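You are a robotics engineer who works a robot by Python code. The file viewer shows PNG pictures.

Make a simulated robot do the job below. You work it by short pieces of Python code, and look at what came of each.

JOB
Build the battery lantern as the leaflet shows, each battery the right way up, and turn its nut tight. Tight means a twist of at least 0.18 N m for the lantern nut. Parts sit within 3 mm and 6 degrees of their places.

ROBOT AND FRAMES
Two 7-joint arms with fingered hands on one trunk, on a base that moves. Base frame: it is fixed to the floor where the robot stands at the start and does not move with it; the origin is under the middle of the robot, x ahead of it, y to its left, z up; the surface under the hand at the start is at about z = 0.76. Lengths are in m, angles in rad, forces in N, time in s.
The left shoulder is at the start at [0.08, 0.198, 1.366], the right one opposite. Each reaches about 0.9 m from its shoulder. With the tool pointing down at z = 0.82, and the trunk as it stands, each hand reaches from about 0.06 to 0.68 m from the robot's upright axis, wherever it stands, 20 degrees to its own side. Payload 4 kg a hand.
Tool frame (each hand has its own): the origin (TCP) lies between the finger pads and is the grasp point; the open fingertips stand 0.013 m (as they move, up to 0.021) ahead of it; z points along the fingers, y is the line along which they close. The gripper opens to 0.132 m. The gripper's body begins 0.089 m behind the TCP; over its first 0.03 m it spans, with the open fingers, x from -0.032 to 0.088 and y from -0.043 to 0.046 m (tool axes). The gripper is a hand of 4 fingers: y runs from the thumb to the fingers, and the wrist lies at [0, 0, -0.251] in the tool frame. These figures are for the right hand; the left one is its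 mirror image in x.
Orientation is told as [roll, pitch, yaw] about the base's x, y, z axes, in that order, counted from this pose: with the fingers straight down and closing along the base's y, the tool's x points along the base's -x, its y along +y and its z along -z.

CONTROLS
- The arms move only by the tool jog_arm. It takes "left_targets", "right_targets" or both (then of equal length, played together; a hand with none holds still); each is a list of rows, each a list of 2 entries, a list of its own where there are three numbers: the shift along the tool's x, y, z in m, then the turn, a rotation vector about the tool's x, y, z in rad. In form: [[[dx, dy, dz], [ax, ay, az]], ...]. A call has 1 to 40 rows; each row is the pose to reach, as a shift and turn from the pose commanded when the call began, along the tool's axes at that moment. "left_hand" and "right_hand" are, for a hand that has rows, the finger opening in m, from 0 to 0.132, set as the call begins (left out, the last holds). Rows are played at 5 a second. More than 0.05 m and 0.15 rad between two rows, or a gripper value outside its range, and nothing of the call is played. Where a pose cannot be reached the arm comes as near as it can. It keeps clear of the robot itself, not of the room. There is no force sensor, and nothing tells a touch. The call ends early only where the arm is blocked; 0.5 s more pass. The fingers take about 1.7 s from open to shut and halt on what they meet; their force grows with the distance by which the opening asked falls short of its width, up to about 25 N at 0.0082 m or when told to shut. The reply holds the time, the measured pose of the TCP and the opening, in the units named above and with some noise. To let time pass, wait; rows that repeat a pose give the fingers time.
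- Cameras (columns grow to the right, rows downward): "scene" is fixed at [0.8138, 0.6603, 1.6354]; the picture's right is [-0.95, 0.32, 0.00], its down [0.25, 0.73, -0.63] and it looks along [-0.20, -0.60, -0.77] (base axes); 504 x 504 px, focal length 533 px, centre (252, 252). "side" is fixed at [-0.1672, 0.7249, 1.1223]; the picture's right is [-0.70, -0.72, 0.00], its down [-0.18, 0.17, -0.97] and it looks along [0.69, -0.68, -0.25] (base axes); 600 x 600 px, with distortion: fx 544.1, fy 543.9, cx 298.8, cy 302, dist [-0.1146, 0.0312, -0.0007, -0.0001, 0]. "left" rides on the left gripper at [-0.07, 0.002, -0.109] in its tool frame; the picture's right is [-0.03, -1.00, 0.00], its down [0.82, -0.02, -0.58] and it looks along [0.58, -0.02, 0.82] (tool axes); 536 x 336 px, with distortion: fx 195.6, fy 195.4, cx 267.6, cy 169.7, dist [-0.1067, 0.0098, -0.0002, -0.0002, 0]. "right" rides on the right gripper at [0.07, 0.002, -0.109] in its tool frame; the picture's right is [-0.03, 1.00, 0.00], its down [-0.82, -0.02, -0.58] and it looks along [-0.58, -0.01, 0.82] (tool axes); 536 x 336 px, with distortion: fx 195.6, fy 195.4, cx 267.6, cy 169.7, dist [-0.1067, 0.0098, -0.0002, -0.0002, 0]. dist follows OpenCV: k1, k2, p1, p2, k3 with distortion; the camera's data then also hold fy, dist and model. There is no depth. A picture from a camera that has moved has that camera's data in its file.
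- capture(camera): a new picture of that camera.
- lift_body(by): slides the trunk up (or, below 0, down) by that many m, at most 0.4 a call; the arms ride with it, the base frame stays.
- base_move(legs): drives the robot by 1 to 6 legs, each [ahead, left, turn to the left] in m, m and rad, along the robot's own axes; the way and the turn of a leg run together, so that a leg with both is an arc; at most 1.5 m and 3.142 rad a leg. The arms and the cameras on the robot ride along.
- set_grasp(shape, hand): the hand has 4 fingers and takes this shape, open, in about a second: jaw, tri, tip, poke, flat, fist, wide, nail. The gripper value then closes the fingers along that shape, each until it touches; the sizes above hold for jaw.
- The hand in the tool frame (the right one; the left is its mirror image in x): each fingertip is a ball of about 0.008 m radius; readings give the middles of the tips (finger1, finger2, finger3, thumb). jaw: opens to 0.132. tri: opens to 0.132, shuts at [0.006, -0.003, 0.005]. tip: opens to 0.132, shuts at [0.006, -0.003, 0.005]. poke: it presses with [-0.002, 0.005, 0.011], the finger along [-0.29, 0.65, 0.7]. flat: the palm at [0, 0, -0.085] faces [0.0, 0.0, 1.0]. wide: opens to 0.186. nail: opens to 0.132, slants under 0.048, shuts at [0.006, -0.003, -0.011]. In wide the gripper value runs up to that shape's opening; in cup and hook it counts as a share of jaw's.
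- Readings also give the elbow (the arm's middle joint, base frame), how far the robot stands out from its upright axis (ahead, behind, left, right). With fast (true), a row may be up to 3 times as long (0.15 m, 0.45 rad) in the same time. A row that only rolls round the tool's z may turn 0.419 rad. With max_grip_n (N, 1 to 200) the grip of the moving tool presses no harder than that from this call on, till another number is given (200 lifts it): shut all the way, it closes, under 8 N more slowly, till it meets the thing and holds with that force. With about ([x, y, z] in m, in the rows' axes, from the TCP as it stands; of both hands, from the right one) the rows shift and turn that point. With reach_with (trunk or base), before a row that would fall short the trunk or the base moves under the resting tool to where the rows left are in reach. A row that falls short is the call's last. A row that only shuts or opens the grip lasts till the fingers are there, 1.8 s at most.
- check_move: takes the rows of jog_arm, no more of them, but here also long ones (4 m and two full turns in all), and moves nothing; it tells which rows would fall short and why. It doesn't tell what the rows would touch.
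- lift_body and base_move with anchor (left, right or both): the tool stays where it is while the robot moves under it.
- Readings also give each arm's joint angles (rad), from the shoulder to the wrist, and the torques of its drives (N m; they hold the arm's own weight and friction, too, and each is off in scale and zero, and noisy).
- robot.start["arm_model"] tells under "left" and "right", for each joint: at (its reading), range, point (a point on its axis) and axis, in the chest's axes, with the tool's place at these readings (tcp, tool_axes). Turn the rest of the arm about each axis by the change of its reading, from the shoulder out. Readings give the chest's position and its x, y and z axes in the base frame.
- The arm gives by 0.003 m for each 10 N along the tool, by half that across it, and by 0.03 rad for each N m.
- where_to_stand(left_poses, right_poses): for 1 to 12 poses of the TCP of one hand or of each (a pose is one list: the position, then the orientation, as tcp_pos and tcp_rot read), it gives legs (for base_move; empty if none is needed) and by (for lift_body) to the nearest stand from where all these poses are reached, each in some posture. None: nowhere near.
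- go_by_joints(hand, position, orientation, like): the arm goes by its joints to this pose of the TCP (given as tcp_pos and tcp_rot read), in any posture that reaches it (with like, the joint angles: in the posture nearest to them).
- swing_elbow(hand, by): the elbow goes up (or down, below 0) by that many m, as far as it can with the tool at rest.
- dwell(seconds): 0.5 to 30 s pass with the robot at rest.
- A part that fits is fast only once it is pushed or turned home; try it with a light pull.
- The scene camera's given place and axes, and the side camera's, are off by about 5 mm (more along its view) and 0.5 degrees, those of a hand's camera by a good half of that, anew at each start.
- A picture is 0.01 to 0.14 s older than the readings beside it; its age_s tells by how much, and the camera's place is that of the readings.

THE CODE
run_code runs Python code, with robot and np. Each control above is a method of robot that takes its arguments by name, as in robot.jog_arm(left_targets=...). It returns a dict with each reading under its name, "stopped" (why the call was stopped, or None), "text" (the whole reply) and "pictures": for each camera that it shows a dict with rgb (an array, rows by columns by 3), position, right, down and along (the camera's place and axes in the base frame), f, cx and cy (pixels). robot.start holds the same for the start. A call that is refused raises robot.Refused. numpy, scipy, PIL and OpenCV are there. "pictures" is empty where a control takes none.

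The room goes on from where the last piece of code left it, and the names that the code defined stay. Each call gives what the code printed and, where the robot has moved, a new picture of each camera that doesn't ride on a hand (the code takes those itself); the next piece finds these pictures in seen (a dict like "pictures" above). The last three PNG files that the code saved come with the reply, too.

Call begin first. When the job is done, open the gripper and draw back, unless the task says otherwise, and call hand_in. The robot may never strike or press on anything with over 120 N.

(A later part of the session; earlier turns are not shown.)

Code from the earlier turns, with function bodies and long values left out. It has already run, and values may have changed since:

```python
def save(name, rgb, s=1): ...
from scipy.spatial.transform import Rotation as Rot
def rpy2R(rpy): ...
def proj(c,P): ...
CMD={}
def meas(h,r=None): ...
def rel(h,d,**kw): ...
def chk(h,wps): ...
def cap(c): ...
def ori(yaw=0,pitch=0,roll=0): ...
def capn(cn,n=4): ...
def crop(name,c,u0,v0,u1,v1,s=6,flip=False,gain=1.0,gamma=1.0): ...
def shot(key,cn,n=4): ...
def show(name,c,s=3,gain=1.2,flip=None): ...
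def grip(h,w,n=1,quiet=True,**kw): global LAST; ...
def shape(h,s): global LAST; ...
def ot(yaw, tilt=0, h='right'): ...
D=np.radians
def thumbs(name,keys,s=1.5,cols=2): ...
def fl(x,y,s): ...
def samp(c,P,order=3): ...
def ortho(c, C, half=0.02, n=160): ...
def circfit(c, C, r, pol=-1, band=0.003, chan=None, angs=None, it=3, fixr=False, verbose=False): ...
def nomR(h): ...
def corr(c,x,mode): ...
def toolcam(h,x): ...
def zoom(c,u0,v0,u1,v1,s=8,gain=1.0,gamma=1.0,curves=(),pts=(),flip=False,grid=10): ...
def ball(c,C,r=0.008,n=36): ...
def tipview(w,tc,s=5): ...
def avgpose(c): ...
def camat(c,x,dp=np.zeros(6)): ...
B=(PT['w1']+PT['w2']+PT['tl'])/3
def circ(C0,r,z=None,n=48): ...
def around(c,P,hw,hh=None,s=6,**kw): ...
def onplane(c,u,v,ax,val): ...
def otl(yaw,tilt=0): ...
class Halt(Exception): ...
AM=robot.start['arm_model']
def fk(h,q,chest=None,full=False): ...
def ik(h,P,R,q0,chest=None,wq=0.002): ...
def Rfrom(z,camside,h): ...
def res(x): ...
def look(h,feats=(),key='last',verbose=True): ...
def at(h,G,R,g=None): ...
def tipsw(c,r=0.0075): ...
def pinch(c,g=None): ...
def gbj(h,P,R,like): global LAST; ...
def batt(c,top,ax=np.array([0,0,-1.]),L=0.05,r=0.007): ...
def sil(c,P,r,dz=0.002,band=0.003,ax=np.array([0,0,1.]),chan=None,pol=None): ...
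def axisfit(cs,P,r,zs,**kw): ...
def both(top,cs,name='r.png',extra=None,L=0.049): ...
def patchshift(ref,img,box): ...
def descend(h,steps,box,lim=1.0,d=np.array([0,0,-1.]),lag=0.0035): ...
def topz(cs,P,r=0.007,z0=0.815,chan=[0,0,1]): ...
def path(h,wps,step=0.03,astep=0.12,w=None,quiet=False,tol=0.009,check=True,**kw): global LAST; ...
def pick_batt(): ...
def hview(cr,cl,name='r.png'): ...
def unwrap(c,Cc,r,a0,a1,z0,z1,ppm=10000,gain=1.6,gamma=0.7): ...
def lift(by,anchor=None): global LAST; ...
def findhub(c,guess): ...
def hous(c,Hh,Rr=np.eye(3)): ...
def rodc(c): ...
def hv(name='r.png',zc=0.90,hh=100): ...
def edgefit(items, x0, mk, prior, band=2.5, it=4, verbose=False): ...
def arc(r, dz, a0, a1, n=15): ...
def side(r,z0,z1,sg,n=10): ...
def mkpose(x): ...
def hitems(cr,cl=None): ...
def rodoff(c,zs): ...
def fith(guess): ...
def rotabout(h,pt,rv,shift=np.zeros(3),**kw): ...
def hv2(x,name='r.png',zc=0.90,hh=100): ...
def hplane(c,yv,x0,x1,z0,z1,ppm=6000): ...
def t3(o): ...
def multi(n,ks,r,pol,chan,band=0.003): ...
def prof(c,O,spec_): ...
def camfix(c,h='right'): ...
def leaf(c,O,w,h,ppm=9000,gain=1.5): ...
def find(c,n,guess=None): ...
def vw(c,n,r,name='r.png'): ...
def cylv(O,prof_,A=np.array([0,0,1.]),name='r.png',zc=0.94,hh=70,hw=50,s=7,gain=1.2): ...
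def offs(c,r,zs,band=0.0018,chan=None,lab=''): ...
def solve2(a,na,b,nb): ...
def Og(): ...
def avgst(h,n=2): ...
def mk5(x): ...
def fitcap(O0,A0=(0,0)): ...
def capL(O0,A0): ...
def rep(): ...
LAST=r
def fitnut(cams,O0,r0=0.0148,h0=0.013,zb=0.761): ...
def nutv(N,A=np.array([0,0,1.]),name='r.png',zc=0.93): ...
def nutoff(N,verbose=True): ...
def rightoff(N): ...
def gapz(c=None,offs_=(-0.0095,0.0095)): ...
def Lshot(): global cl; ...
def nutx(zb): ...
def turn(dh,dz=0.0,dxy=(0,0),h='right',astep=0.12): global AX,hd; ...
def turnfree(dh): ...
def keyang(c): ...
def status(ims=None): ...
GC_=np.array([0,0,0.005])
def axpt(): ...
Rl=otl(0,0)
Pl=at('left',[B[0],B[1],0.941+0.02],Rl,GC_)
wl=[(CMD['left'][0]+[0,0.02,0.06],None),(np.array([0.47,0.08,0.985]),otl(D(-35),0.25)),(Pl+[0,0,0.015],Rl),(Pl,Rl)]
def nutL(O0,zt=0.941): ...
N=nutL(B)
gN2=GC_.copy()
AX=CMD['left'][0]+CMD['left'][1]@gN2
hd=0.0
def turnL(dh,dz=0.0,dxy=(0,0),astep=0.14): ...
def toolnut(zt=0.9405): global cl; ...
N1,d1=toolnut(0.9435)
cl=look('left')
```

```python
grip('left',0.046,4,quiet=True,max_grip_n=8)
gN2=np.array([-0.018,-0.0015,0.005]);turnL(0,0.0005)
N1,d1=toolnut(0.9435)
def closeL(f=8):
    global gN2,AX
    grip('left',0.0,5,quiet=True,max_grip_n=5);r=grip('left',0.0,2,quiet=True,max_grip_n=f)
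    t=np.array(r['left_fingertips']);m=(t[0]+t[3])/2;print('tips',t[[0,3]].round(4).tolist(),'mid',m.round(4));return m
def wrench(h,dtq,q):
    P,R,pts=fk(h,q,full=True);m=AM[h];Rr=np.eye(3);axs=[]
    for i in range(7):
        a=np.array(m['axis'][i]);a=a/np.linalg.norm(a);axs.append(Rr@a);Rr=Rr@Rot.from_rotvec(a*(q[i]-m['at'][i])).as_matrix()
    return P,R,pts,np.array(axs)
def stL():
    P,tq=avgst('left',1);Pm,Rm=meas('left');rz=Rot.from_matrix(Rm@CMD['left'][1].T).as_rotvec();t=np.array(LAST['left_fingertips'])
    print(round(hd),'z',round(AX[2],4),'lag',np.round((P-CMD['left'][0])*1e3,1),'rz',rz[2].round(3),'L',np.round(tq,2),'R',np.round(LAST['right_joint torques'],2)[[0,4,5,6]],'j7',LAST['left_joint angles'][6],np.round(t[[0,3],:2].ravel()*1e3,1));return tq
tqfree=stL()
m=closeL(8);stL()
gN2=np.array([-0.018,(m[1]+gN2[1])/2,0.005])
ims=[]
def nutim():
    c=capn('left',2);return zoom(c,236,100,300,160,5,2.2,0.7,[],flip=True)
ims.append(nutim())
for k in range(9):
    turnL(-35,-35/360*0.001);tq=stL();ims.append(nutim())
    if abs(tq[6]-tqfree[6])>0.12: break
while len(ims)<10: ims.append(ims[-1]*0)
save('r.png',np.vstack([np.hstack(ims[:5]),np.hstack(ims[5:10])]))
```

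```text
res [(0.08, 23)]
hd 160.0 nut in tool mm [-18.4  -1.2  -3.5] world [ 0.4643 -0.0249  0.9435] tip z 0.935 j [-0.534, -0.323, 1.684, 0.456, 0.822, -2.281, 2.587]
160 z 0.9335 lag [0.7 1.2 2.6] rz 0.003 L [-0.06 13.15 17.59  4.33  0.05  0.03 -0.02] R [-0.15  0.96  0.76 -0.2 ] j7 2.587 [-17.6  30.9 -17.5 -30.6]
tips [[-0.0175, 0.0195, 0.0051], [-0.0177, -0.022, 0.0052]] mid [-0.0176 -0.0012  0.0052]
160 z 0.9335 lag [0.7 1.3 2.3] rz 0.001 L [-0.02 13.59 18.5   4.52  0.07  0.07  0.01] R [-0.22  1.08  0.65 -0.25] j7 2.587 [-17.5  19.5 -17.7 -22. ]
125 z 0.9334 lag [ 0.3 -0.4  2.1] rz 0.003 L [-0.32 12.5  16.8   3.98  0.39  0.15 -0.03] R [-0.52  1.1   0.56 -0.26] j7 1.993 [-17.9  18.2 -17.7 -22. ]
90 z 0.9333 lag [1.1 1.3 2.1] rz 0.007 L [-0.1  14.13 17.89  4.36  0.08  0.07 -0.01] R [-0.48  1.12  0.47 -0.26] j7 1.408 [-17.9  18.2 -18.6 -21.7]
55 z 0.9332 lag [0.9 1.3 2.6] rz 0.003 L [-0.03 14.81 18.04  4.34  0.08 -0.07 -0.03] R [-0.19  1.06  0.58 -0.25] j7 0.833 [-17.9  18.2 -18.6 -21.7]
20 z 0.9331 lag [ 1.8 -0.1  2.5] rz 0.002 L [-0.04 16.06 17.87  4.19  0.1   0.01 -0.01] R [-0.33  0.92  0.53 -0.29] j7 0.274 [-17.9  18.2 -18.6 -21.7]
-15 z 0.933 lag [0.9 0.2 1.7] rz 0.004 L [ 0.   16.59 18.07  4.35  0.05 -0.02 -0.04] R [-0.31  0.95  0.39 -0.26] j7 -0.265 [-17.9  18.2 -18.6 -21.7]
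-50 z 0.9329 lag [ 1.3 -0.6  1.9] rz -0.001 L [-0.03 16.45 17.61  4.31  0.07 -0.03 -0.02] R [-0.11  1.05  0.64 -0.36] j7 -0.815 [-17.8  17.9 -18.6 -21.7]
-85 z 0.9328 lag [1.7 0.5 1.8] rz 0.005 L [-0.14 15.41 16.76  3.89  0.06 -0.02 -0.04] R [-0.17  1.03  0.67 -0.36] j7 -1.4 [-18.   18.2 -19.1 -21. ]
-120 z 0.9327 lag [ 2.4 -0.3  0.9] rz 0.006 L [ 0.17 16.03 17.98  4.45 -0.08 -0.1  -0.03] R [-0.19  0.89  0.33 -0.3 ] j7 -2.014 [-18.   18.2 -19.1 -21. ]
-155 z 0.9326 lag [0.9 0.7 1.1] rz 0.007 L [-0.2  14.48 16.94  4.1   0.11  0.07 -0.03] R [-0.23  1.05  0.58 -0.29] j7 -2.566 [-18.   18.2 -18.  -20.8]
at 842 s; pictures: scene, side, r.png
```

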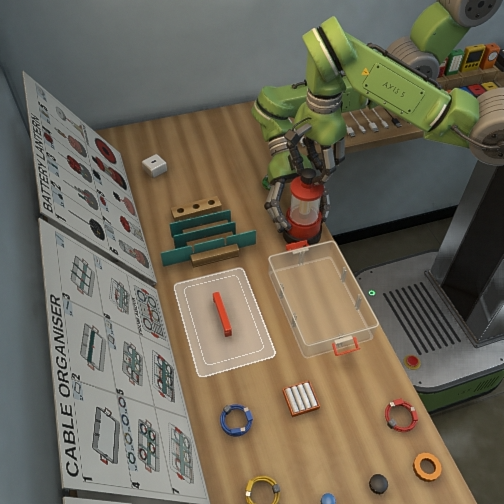

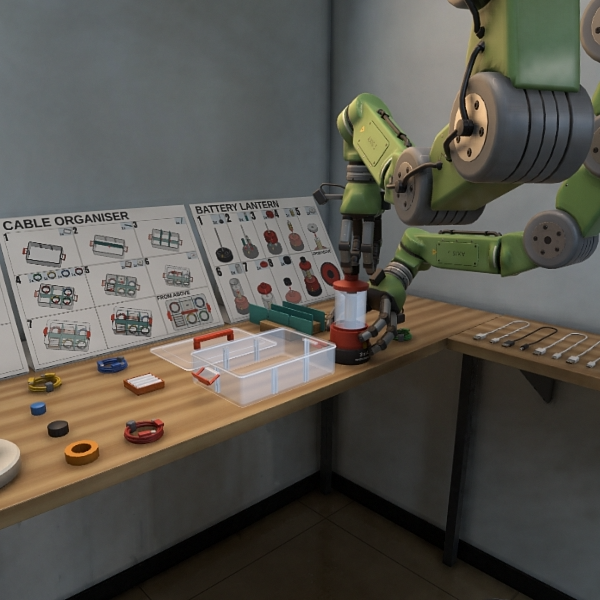

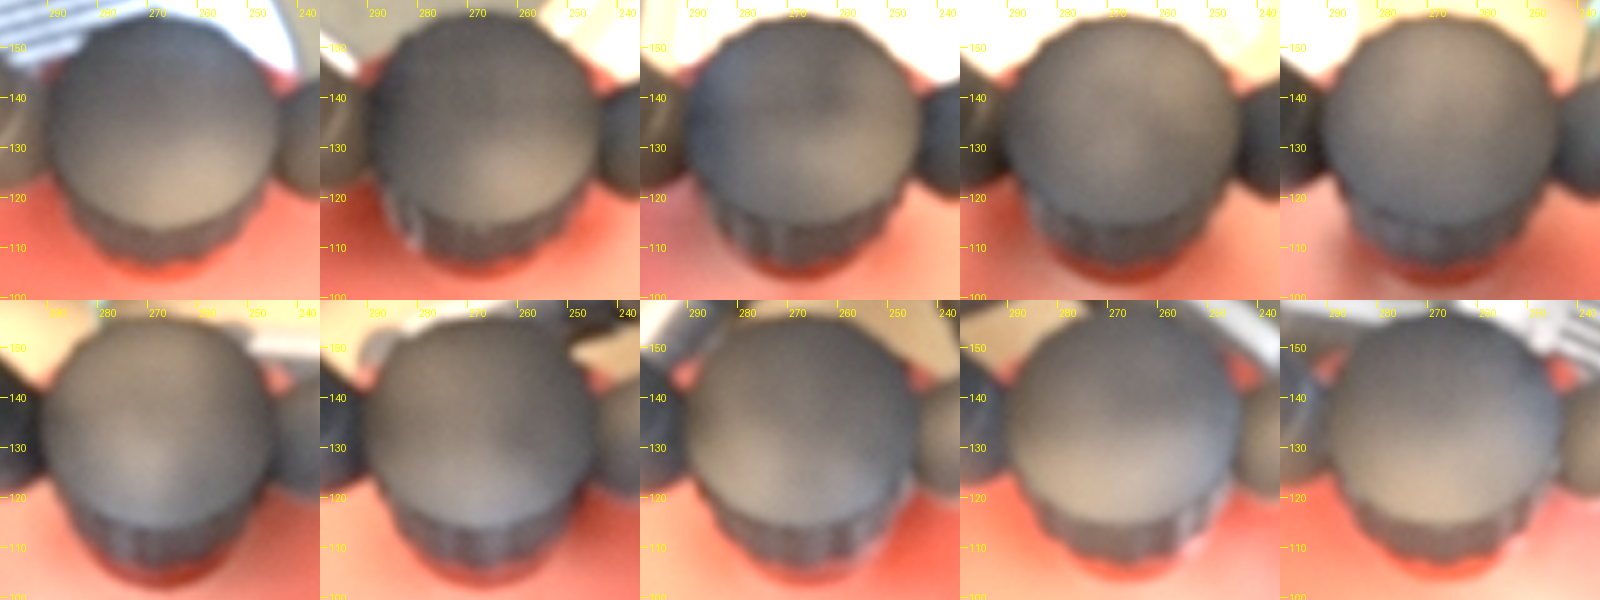

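```python
def stroke(to=160,seg=35,n=9,f=8,lim=0.10,dzp=0.001):
    global tqfree
    grip('left',0.046,4,quiet=True)
    turnL(to-hd,0.0)
    tqfree=stL();m=closeL(f);stL()
    ims=[nutim()]
    for k in range(n):
        turnL(-seg,-seg/360*dzp);tq=stL();ims.append(nutim())
        if abs(tq[6]-tqfree[6])>lim: print('torque up');break
    ims=ims[-10:]
    while len(ims)<10: ims.append(ims[-1]*0)
    save('r.png',np.vstack([np.hstack(ims[:5]),np.hstack(ims[5:10])]))
stroke()
cs=capn('side',4);u,v=proj(cs,[B[0],B[1],0.87])
save('r2.png',zoom(cs,int(u)-45,int(v)-60,int(u)+55,int(v)+65,8,1.5,0.8,[]))
```

```text
160 z 0.9326 lag [1.8 0.8 1. ] rz 0.01 L [-0.02 12.93 17.69  4.35  0.05  0.   -0.07] R [ 0.08  1.05  0.54 -0.27] j7 2.583 [-17.7  30.9 -18.  -31. ]
tips [[-0.0168, 0.0183, 0.0048], [-0.0187, -0.0201, 0.0051]] mid [-0.0178 -0.0009  0.0049]
160 z 0.9326 lag [1.8 0.8 0.5] rz 0.004 L [-0.07 13.77 18.47  4.65  0.11  0.01 -0.04] R [-0.11  0.9   0.49 -0.22] j7 2.58 [-16.8  18.3 -18.7 -20.1]
125 z 0.9325 lag [ 0.8 -0.5  0.7] rz 0.005 L [-0.12 13.66 18.33  4.48  0.18  0.07 -0.02] R [-0.08  0.92  0.42 -0.21] j7 1.983 [-16.8  18.3 -18.  -20.3]
90 z 0.9324 lag [0.6 0.2 1.4] rz 0.006 L [-0.02 14.52 18.57  4.55  0.05  0.03 -0.01] R [ 0.03  0.91  0.35 -0.24] j7 1.396 [-16.8  18.3 -17.6 -21.3]
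55 z 0.9323 lag [ 1.6 -1.5  2.2] rz 0.002 L [-0.12 15.25 18.19  4.45  0.21  0.17  0.01] R [-0.21  0.89  0.33 -0.23] j7 0.82 [-16.8  18.3 -17.6 -21.3]
20 z 0.9322 lag [ 1.7 -0.7  1.2] rz 0.007 L [-0.09 16.28 18.07  4.54  0.19  0.23 -0.04] R [-0.63  1.01  0.4  -0.35] j7 0.264 [-16.8  18.3 -17.6 -21.3]
-15 z 0.9321 lag [2.3 0.7 2.5] rz 0.007 L [-0.24 16.46 18.06  4.43  0.28  0.17 -0.01] R [-0.35  0.99  0.51 -0.33] j7 -0.276 [-16.8  18.3 -17.7 -19.8]
-50 z 0.932 lag [ 2.2 -1.1  1.7] rz 0.008 L [-0.18 16.71 17.92  4.18  0.14  0.03 -0.02] R [-0.42  0.92  0.48 -0.28] j7 -0.798 [-17.8  20.3 -17.7 -19.8]
-85 z 0.9319 lag [ 2.1  0.1 -0. ] rz -0.0 L [-0.34 14.4  16.2   3.81  0.29  0.11 -0.01] R [-0.13  0.83  0.71 -0.24] j7 -1.429 [-17.9  19.  -17.7 -19.8]
-120 z 0.9318 lag [ 0.2 -1.2  2.1] rz 0.009 L [-0.2  14.53 17.36  4.43  0.17 -0.03  0.  ] R [-0.06  0.83  0.71 -0.27] j7 -2.007 [-17.9  19.  -17.7 -19.8]
-155 z 0.9318 lag [ 1.6 -1.1  1.7] rz 0.009 L [-0.2  14.51 17.15  4.09  0.19  0.01  0.  ] R [ 0.18  0.92  0.5  -0.23] j7 -2.58 [-17.9  19.  -17.7 -19.8]
at 874 s; pictures: scene, side, r.png, r2.png
```

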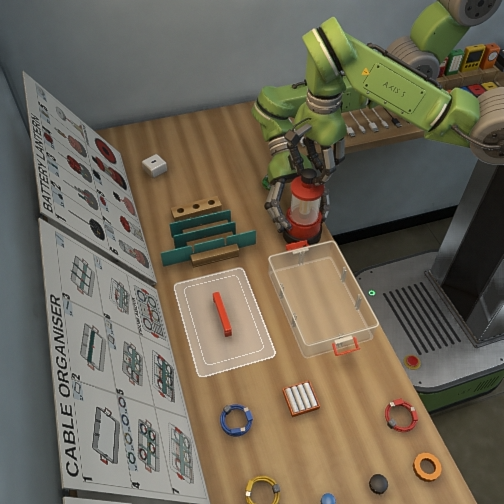

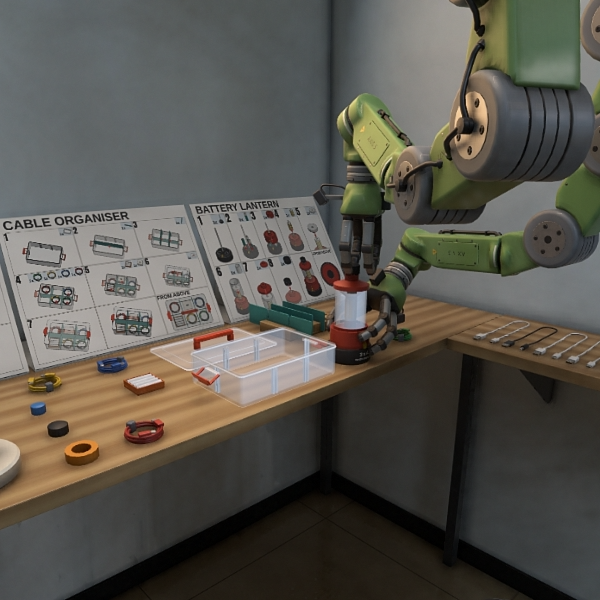

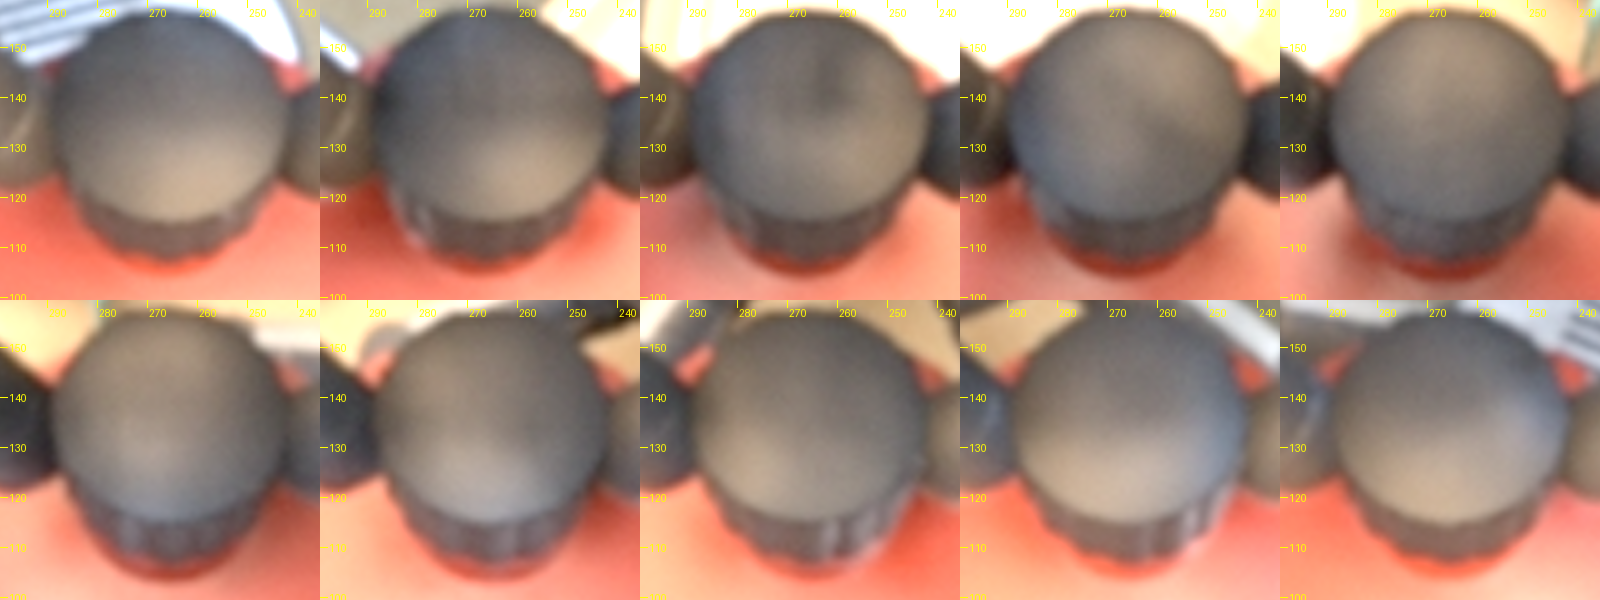

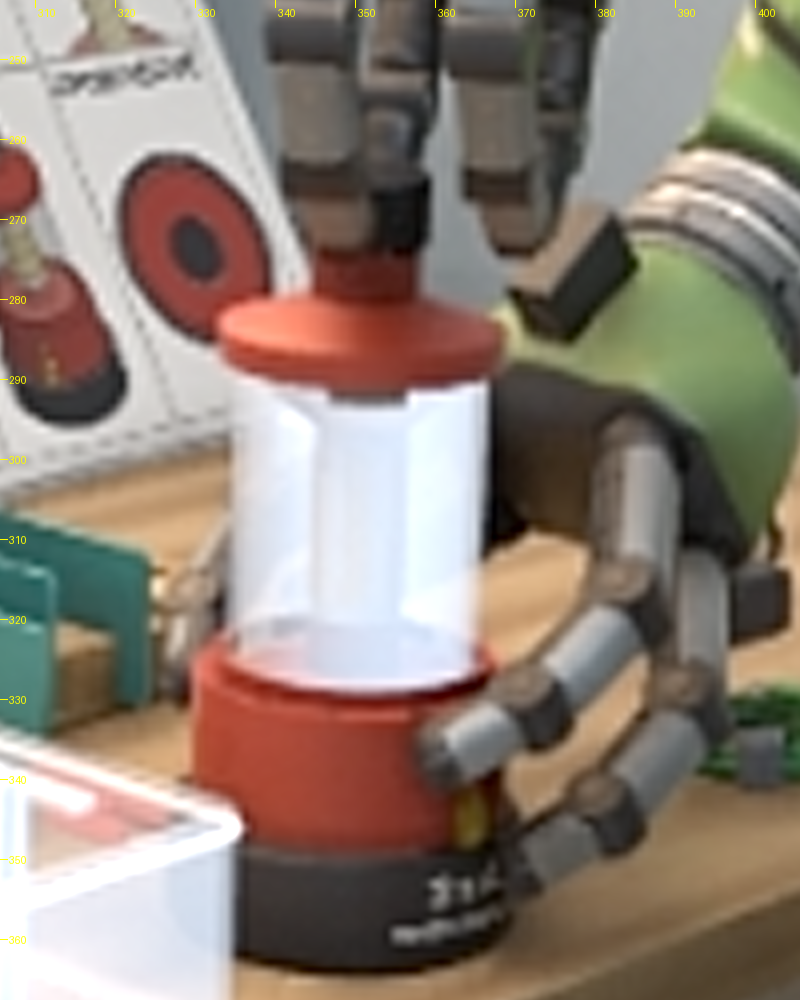

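```python
def stroke(to=160,seg=35,n=9,f=8,lim=0.10,dzp=0.001,base=-0.02):
    global tqfree
    grip('left',0.046,4,quiet=True)
    turnL(to-hd,0.0)
    tqfree=stL();m=closeL(f);stL()
    ims=[nutim()]
    for k in range(n):
        turnL(-seg,-seg/360*dzp);tq=stL();ims.append(nutim())
        if abs(tq[6]-base)>lim: print('torque up');break
    ims=ims[-10:]
    while len(ims)<10: ims.append(ims[-1]*0)
    save('r.png',np.vstack([np.hstack(ims[:5]),np.hstack(ims[5:10])]))
stroke(seg=21,n=15,lim=0.07)
```

```text
160 z 0.9318 lag [ 0.9 -0.5  1.4] rz 0.008 L [ 0.09 13.13 17.61  4.28  0.07 -0.01 -0.07] R [-0.06  1.02  0.5  -0.29] j7 2.641 [-17.3  31.  -17.4 -30.8]
tips [[-0.0184, 0.0204, 0.0051], [-0.019, -0.0212, 0.005]] mid [-0.0187 -0.0004  0.0051]
160 z 0.9318 lag [ 1.  -0.6  1.2] rz 0.005 L [ 0.06 13.27 17.75  4.42  0.04 -0.08 -0.05] R [-0.21  1.04  0.53 -0.26] j7 2.639 [-18.4  20.4 -19.  -21.2]
139 z 0.9317 lag [2.2 0.1 1.5] rz 0.001 L [-0.01 13.98 18.13  4.52  0.01  0.06  0.  ] R [-0.41  0.92  0.47 -0.31] j7 2.288 [-18.4  20.4 -19.  -21.2]
118 z 0.9316 lag [1.4 0.2 1.1] rz 0.002 L [-0.13 13.6  17.8   4.32  0.19  0.11 -0.02] R [ 0.35  0.82  0.45 -0.3 ] j7 1.951 [-18.4  20.4 -19.  -21.2]
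97 z 0.9316 lag [ 1.8 -0.9  0.4] rz 0.006 L [ 0.08 14.78 18.07  4.53  0.02  0.15  0.  ] R [ 0.06  1.04  0.3  -0.32] j7 1.597 [-18.4  20.4 -18.8 -20.9]
76 z 0.9315 lag [0.3 0.2 1.2] rz 0.002 L [-0.2  14.29 17.51  4.43  0.16  0.14 -0.02] R [-0.05  0.96  0.31 -0.22] j7 1.276 [-18.4  20.4 -19.3 -19.6]
55 z 0.9315 lag [0.3 0.6 3.2] rz 0.003 L [-0.18 15.16 17.64  4.33  0.19  0.1  -0.01] R [-0.28  0.85  0.43 -0.33] j7 0.939 [-18.4  20.4 -19.3 -19.6]
34 z 0.9314 lag [0.8 0.6 1.1] rz 0.001 L [-0.16 15.45 16.83  3.95  0.17  0.18  0.  ] R [-0.52  0.91  0.46 -0.33] j7 0.599 [-18.4  20.4 -19.3 -19.6]
13 z 0.9313 lag [ 1.1 -1.   2.7] rz 0.003 L [-0.06 16.24 17.46  4.39  0.14  0.16  0.  ] R [-0.65  0.89  0.31 -0.32] j7 0.241 [-18.4  20.4 -19.2 -21.4]
-8 z 0.9313 lag [ 2.  -0.9  2.1] rz 0.006 L [-0.31 16.54 16.33  4.14  0.1   0.29 -0.07] R [-0.71  0.94  0.44 -0.34] j7 -0.101 [-18.1  19.1 -19.2 -21.4]
-29 z 0.9312 lag [ 2.6 -1.1  1.4] rz 0.004 L [-0.32 15.25 15.97  3.83  0.28  0.25  0.01] R [-0.56  1.13  0.36 -0.28] j7 -0.45 [-18.1  19.1 -19.2 -21.4]
-50 z 0.9312 lag [1.  0.4 0.9] rz 0.004 L [-0.1  16.36 17.28  4.36  0.01 -0.05 -0.03] R [-0.23  0.83  0.51 -0.29] j7 -0.82 [-18.1  19.1 -19.2 -21.4]
-71 z 0.9311 lag [ 1.7 -0.3  1.8] rz 0.01 L [-0.24 16.37 17.41  4.33  0.14 -0.01 -0.05] R [-0.11  0.78  0.46 -0.25] j7 -1.141 [-18.1  19.1 -19.2 -21.4]
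-92 z 0.931 lag [ 1.  -0.7  1.4] rz 0.007 L [-0.28 15.07 16.67  4.34  0.29  0.18 -0.02] R [-0.25  0.6   0.39 -0.25] j7 -1.527 [-18.1  19.1 -19.2 -21.4]
-113 z 0.931 lag [ 1.6 -0.9  2.6] rz 0.005 L [-0.21 15.32 17.54  4.43  0.09  0.01 -0.04] R [ 0.17  0.77  0.55 -0.27] j7 -1.878 [-18.2  19.4 -18.  -20.3]
-134 z 0.9309 lag [1.6 0.3 0.6] rz 0.004 L [-0.08 14.75 16.75  3.98  0.18 -0.02  0.  ] R [-0.1   1.07  0.66 -0.28] j7 -2.236 [-17.8  20.2 -17.4 -20.3]
-155 z 0.9309 lag [1.  0.5 1.3] rz 0.008 L [-0.02 13.85 16.33  3.9   0.07 -0.15 -0.01] R [ 0.17  0.89  0.76 -0.25] j7 -2.553 [-17.8  20.2 -17.4 -20.3]
at 912 s; pictures: scene, side, r.png
```

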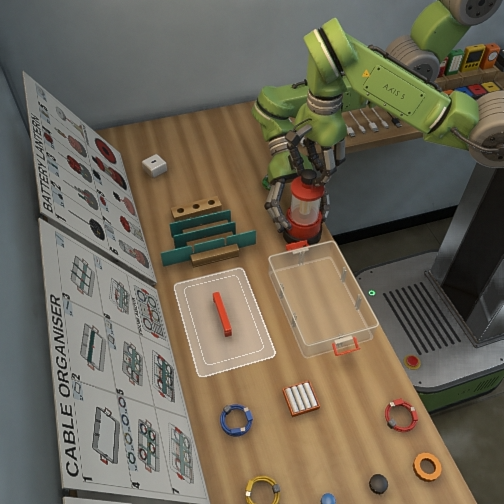

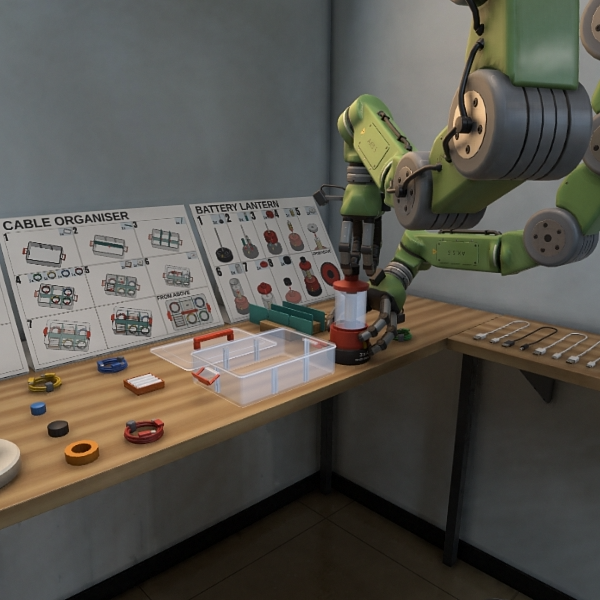

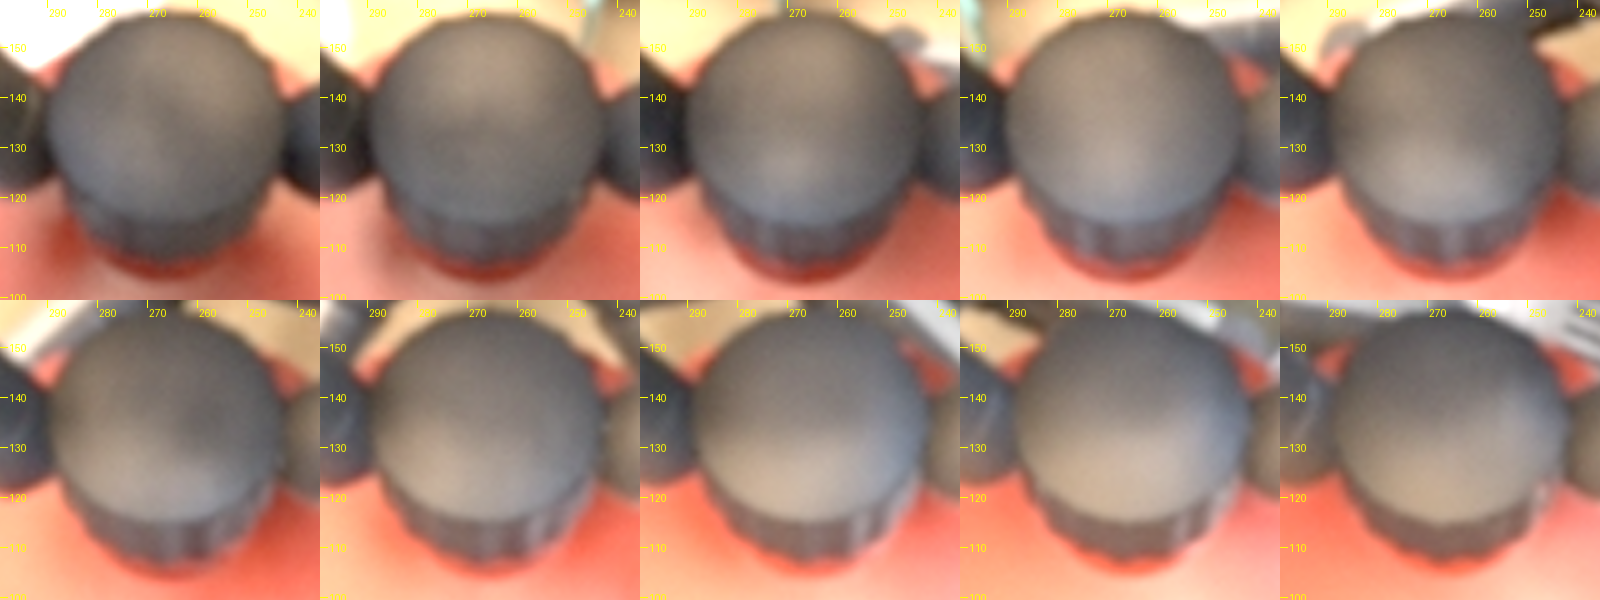

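```python
stroke(seg=21,n=15,lim=0.07)
cs=capn('side',4);u,v=proj(cs,[B[0],B[1],0.87])
save('r2.png',zoom(cs,int(u)-45,int(v)-60,int(u)+55,int(v)+65,8,1.5,0.8,[]))
```

```text
160 z 0.9309 lag [ 0.9 -0.4  0.1] rz 0.008 L [-0.03 13.09 17.64  4.31  0.05  0.   -0.05] R [ 0.01  0.64  0.43 -0.24] j7 2.632 [-18.6  31.1 -18.3 -31.3]
tips [[-0.0176, 0.0202, 0.0051], [-0.0179, -0.0206, 0.0047]] mid [-0.0178 -0.0002  0.0049]
160 z 0.9309 lag [ 0.9 -0.4  0. ] rz 0.001 L [-0.19 13.01 17.73  4.44  0.14  0.    0.  ] R [-0.01  0.95  0.57 -0.24] j7 2.628 [-17.6  20.2 -17.9 -20.6]
139 z 0.9308 lag [1.4 1.  1.3] rz 0.003 L [ 0.1  13.98 18.3   4.59 -0.01 -0.01 -0.03] R [-0.13  1.03  0.34 -0.29] j7 2.288 [-18.2  19.3 -17.9 -20.6]
118 z 0.9308 lag [ 1.6 -0.6  0.6] rz 0.005 L [ 0.08 14.33 18.39  4.57  0.08  0.04 -0.03] R [-0.45  0.89  0.39 -0.3 ] j7 1.937 [-18.2  19.3 -17.9 -20.6]
97 z 0.9307 lag [1.7 0.3 1.3] rz 0.001 L [ 0.03 14.33 17.89  4.4   0.03 -0.06 -0.06] R [ 0.08  0.93  0.55 -0.3 ] j7 1.585 [-18.2  19.3 -17.9 -22.2]
76 z 0.9306 lag [-0.1 -0.8  1.7] rz 0.01 L [-0.03 13.7  16.6   4.04  0.16  0.11 -0.05] R [-0.21  0.99  0.46 -0.3 ] j7 1.258 [-18.2  19.3 -17.9 -22.2]
55 z 0.9306 lag [ 0.8 -0.9  0.6] rz 0.007 L [ 0.   14.6  17.34  3.97  0.05 -0.06 -0.02] R [-0.47  1.17  0.51 -0.37] j7 0.934 [-18.2  19.5 -18.7 -21.4]
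34 z 0.9305 lag [0.3 0.8 0.5] rz 0.009 L [ 0.22 16.05 17.58  4.32 -0.03 -0.1  -0.11] R [-0.5   1.    0.32 -0.35] j7 0.602 [-18.3  19.2 -18.1 -21.1]
torque up
at 937 s; pictures: scene, side, r.png, r2.png
```

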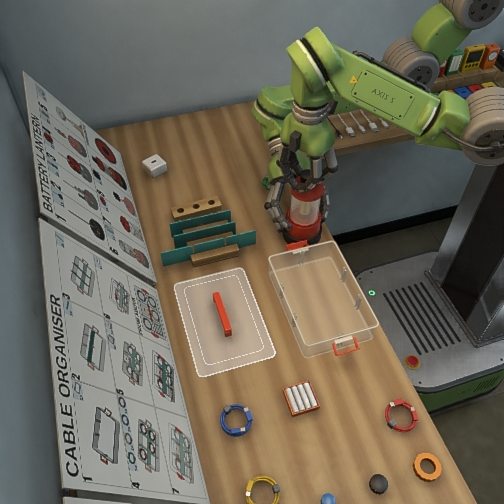

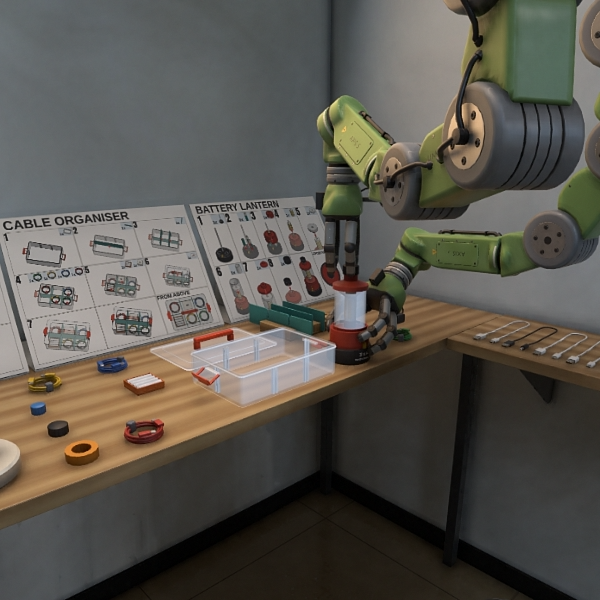

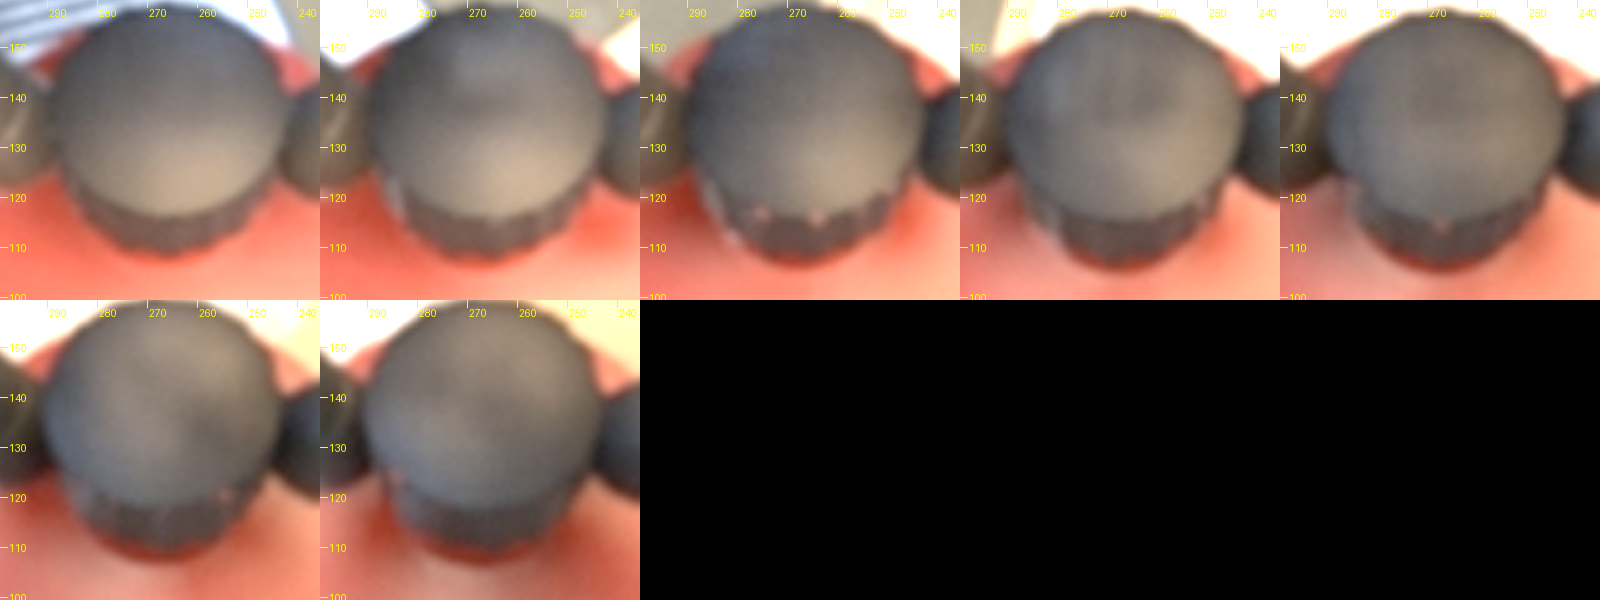

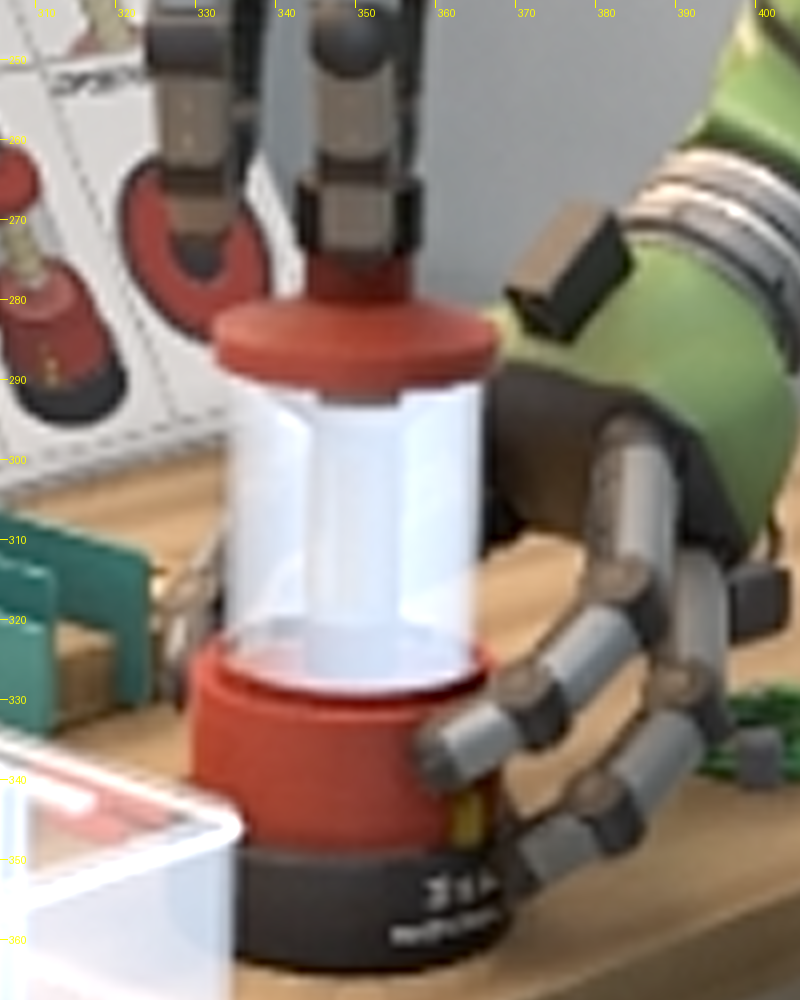

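```python
def tqs(n=6):
    global LAST
    rs=[robot.dwell(seconds=0.5) for _ in range(n)];LAST=rs[-1]
    T=np.array([r['left_joint torques'] for r in rs]);TR=np.array([r['right_joint torques'] for r in rs])
    rz=np.mean([Rot.from_matrix(rpy2R(r['left_tcp_rot'])@CMD['left'][1].T).as_rotvec()[2] for r in rs])
    return T.mean(0),T.std(0),TR.mean(0),rz
grip('left',0.046,4,quiet=True)
turnL(75-hd,0.0005);turnL(-5)
N1,d1=toolnut(0.9415)
T0,S0,TR0,rz0=tqs(8);print('free',T0.round(3),S0.round(3),TR0.round(2),round(rz0,4))
m=closeL(18)
T,S,TR,rz=tqs(6);print('grip',(T-T0).round(3),(TR-TR0).round(2),round(rz-rz0,4))
ims=[nutim()];log=[]
for k in range(9):
    turnL(-5,astep=0.05)
    T,S,TR,rz=tqs(4);t=np.array(LAST['left_fingertips'])
    print(round(hd),'dL',(T-T0).round(2),'dR',(TR-TR0).round(2),'rz',round(rz-rz0,4),np.round(t[[0,3],:2].ravel()*1e3,1));log.append((hd,T-T0,TR-TR0,rz-rz0));ims.append(nutim())
    if abs(T[6]-T0[6])>0.27: break
while len(ims)<10: ims.append(ims[-1]*0)
save('r.png',np.vstack([np.hstack(ims[:5]),np.hstack(ims[5:10])]))
```

```text
res [(0.01, 23)]
hd 70.0 nut in tool mm [-17.3  -1.1  -5.4] world [ 0.4647 -0.0261  0.9415] tip z 0.9311 j [-0.492, -0.15, 1.297, 0.787, 0.984, -2.506, 1.136]
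free [-0.009 14.482 17.251  4.206  0.084  0.002 -0.016] [0.036 0.057 0.04  0.049 0.007 0.007 0.009] [-0.23  8.5  10.2   6.42  1.1   0.55 -0.27] 0.0086
tips [[-0.0172, 0.0193, 0.005], [-0.0187, -0.0201, 0.0046]] mid [-0.018  -0.0004  0.0048]
grip [ 0.294  1.304  1.285  0.495 -0.254 -0.089  0.021] [-0.03 -0.37 -0.27 -0.16 -0.09 -0.2  -0.05] -0.0007
65 dL [ 0.73  1.27  0.93  0.35 -0.59 -0.39 -0.08] dR [ 0.23 -0.95 -0.75 -0.48 -0.45 -0.6  -0.14] rz -0.0005 [-17.8  18.7 -18.7 -20.1]
60 dL [ 0.7   1.81  1.18  0.48 -0.58 -0.3  -0.09] dR [ 0.19 -1.15 -0.82 -0.5  -0.48 -0.67 -0.2 ] rz -0.0022 [-17.8  18.7 -18.7 -20.1]
55 dL [ 0.66  1.87  1.3   0.43 -0.53 -0.39 -0.11] dR [ 0.19 -1.06 -0.85 -0.52 -0.45 -0.66 -0.16] rz 0.0001 [-17.8  18.7 -17.8 -20.1]
50 dL [ 1.19  0.56 -0.99 -0.32 -0.88 -0.4   0.01] dR [-0.09 -1.69 -1.52 -1.08 -0.51 -1.12 -0.18] rz -0.0044 [-17.7  19.2 -18.6 -19.2]
45 dL [ 1.49  1.99  0.58  0.26 -1.18 -0.64 -0.03] dR [ 0.12 -2.4  -2.09 -1.62 -0.92 -1.54 -0.29] rz -0.0057 [-17.7  19.  -19.4 -16.5]
40 dL [ 1.88  2.79  1.38  0.69 -1.56 -0.78  0.03] dR [ 0.58 -3.82 -2.92 -1.89 -1.49 -1.9  -0.41] rz -0.0046 [-17.8  11.3 -21.1  -5.5]
35 dL [ 1.83  3.06  1.26  0.53 -1.49 -0.75  0.05] dR [ 0.34 -3.98 -2.86 -1.75 -1.34 -1.84 -0.39] rz -0.0019 [-17.9   8.8 -22.2  -4.4]
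30 dL [ 1.56  3.13  1.28  0.54 -1.27 -0.71 -0.09] dR [ 0.3  -3.53 -2.69 -1.75 -1.29 -1.87 -0.43] rz 0.0004 [-18.1   9.8 -22.2  -4.4]
25 dL [ 1.52  2.83  0.94  0.42 -1.14 -0.67 -0.14] dR [ 0.29 -3.43 -2.65 -1.75 -1.3  -1.88 -0.43] rz -0.0018 [-17.8  10.3 -22.2  -4.4]
at 979 s; pictures: scene, side, r.png
```

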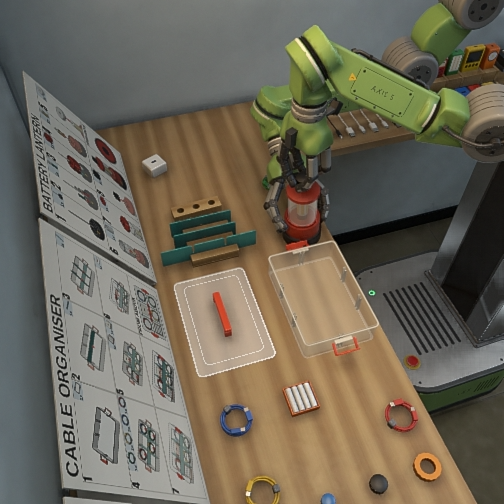

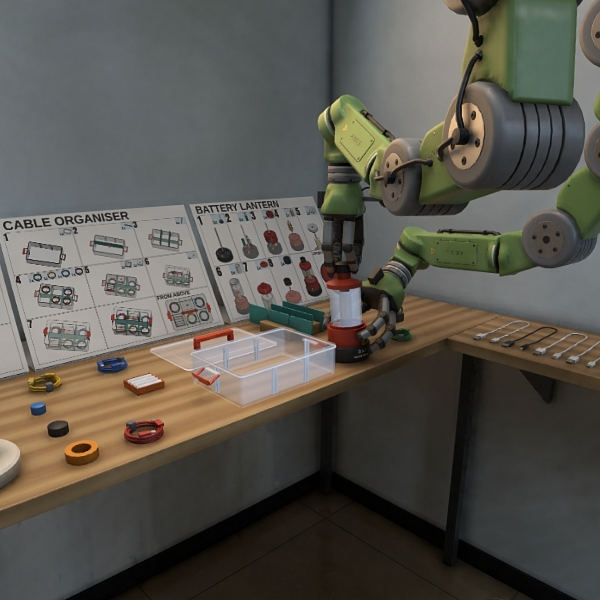

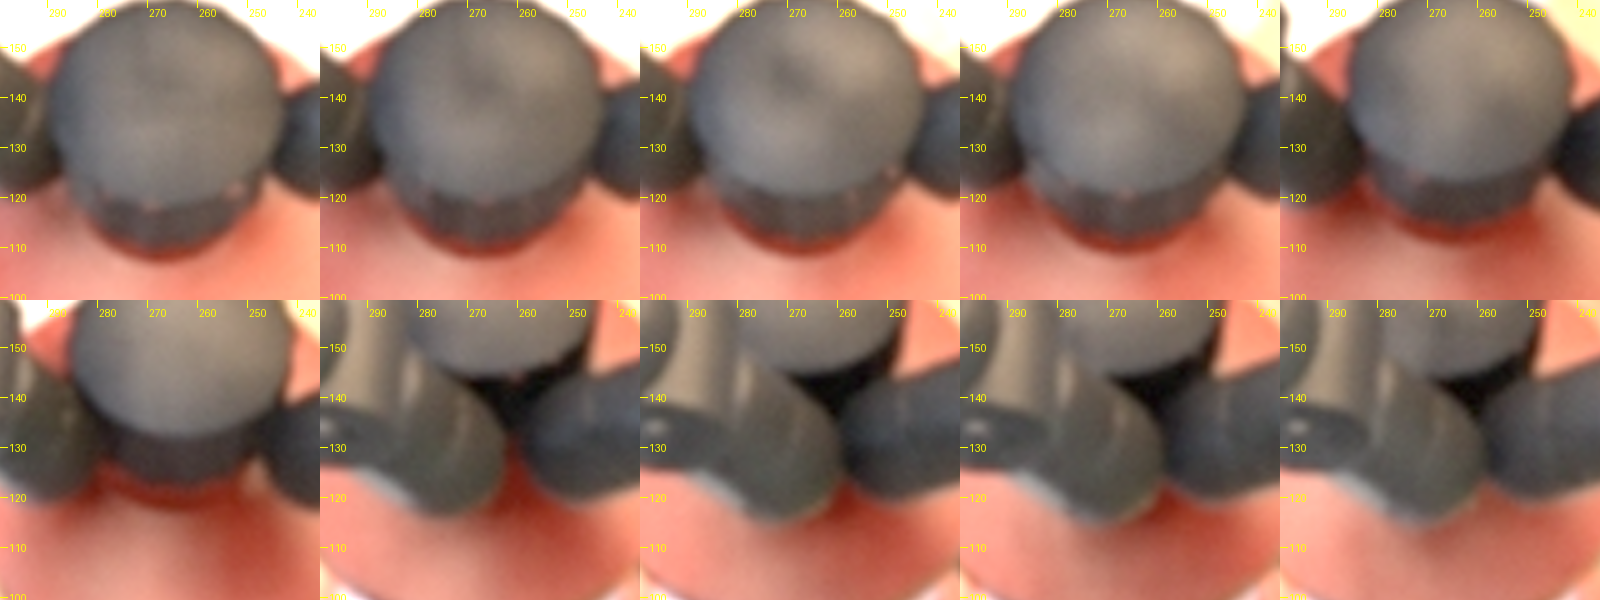

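```python
cr=look('right');cl=look('left')
print(np.array(cr['tips']).round(4),np.array(cl['tips']).round(4))
save('r.png',zoom(cr,130,50,420,300,4,1.3,0.8,tipsw(cr)+[proj(cr,circ(B,0.0375,0.825,40)),proj(cr,circ(B,0.041,0.761,40)),proj(cr,circ(B,0.041,0.790,40))],flip=True))
cs=capn('side',4);u,v=proj(cs,[B[0],B[1],0.87])
save('r2.png',zoom(cs,int(u)-45,int(v)-60,int(u)+55,int(v)+65,8,1.5,0.8,[]))
save('r3.png',zoom(cl,190,70,340,220,6,1.5,0.75,tipsw(cl),flip=True))
N1=nutL(cl['pose'][0]+cl['pose'][1]@GC_,0.9415);print(N1,N1-AX)
```

```text
pose-cmd [ 2.9 -0.2  3.7] [-3.4 10.3 -1.8]
  pose-cmd [-0.7 -1.2  1.1] [-0.1 -0.2  5.5]
[[ 0.0173  0.044   0.0055]
 [-0.0184  0.0403  0.0048]
 [-0.0179 -0.0459  0.0059]
 [ 0.0177 -0.0465  0.0049]] [[-0.0178  0.0103  0.0057]
 [ 0.0183  0.005   0.0062]
 [ 0.0178 -0.0103  0.0073]
 [-0.0222 -0.0044  0.0027]]
   res [(0.16, 8)]
[ 0.4809 -0.0205  0.9415] [0.0178 0.0057 0.0105]
at 980 s; pictures: scene, side, r.png, r2.png, r3.png
```

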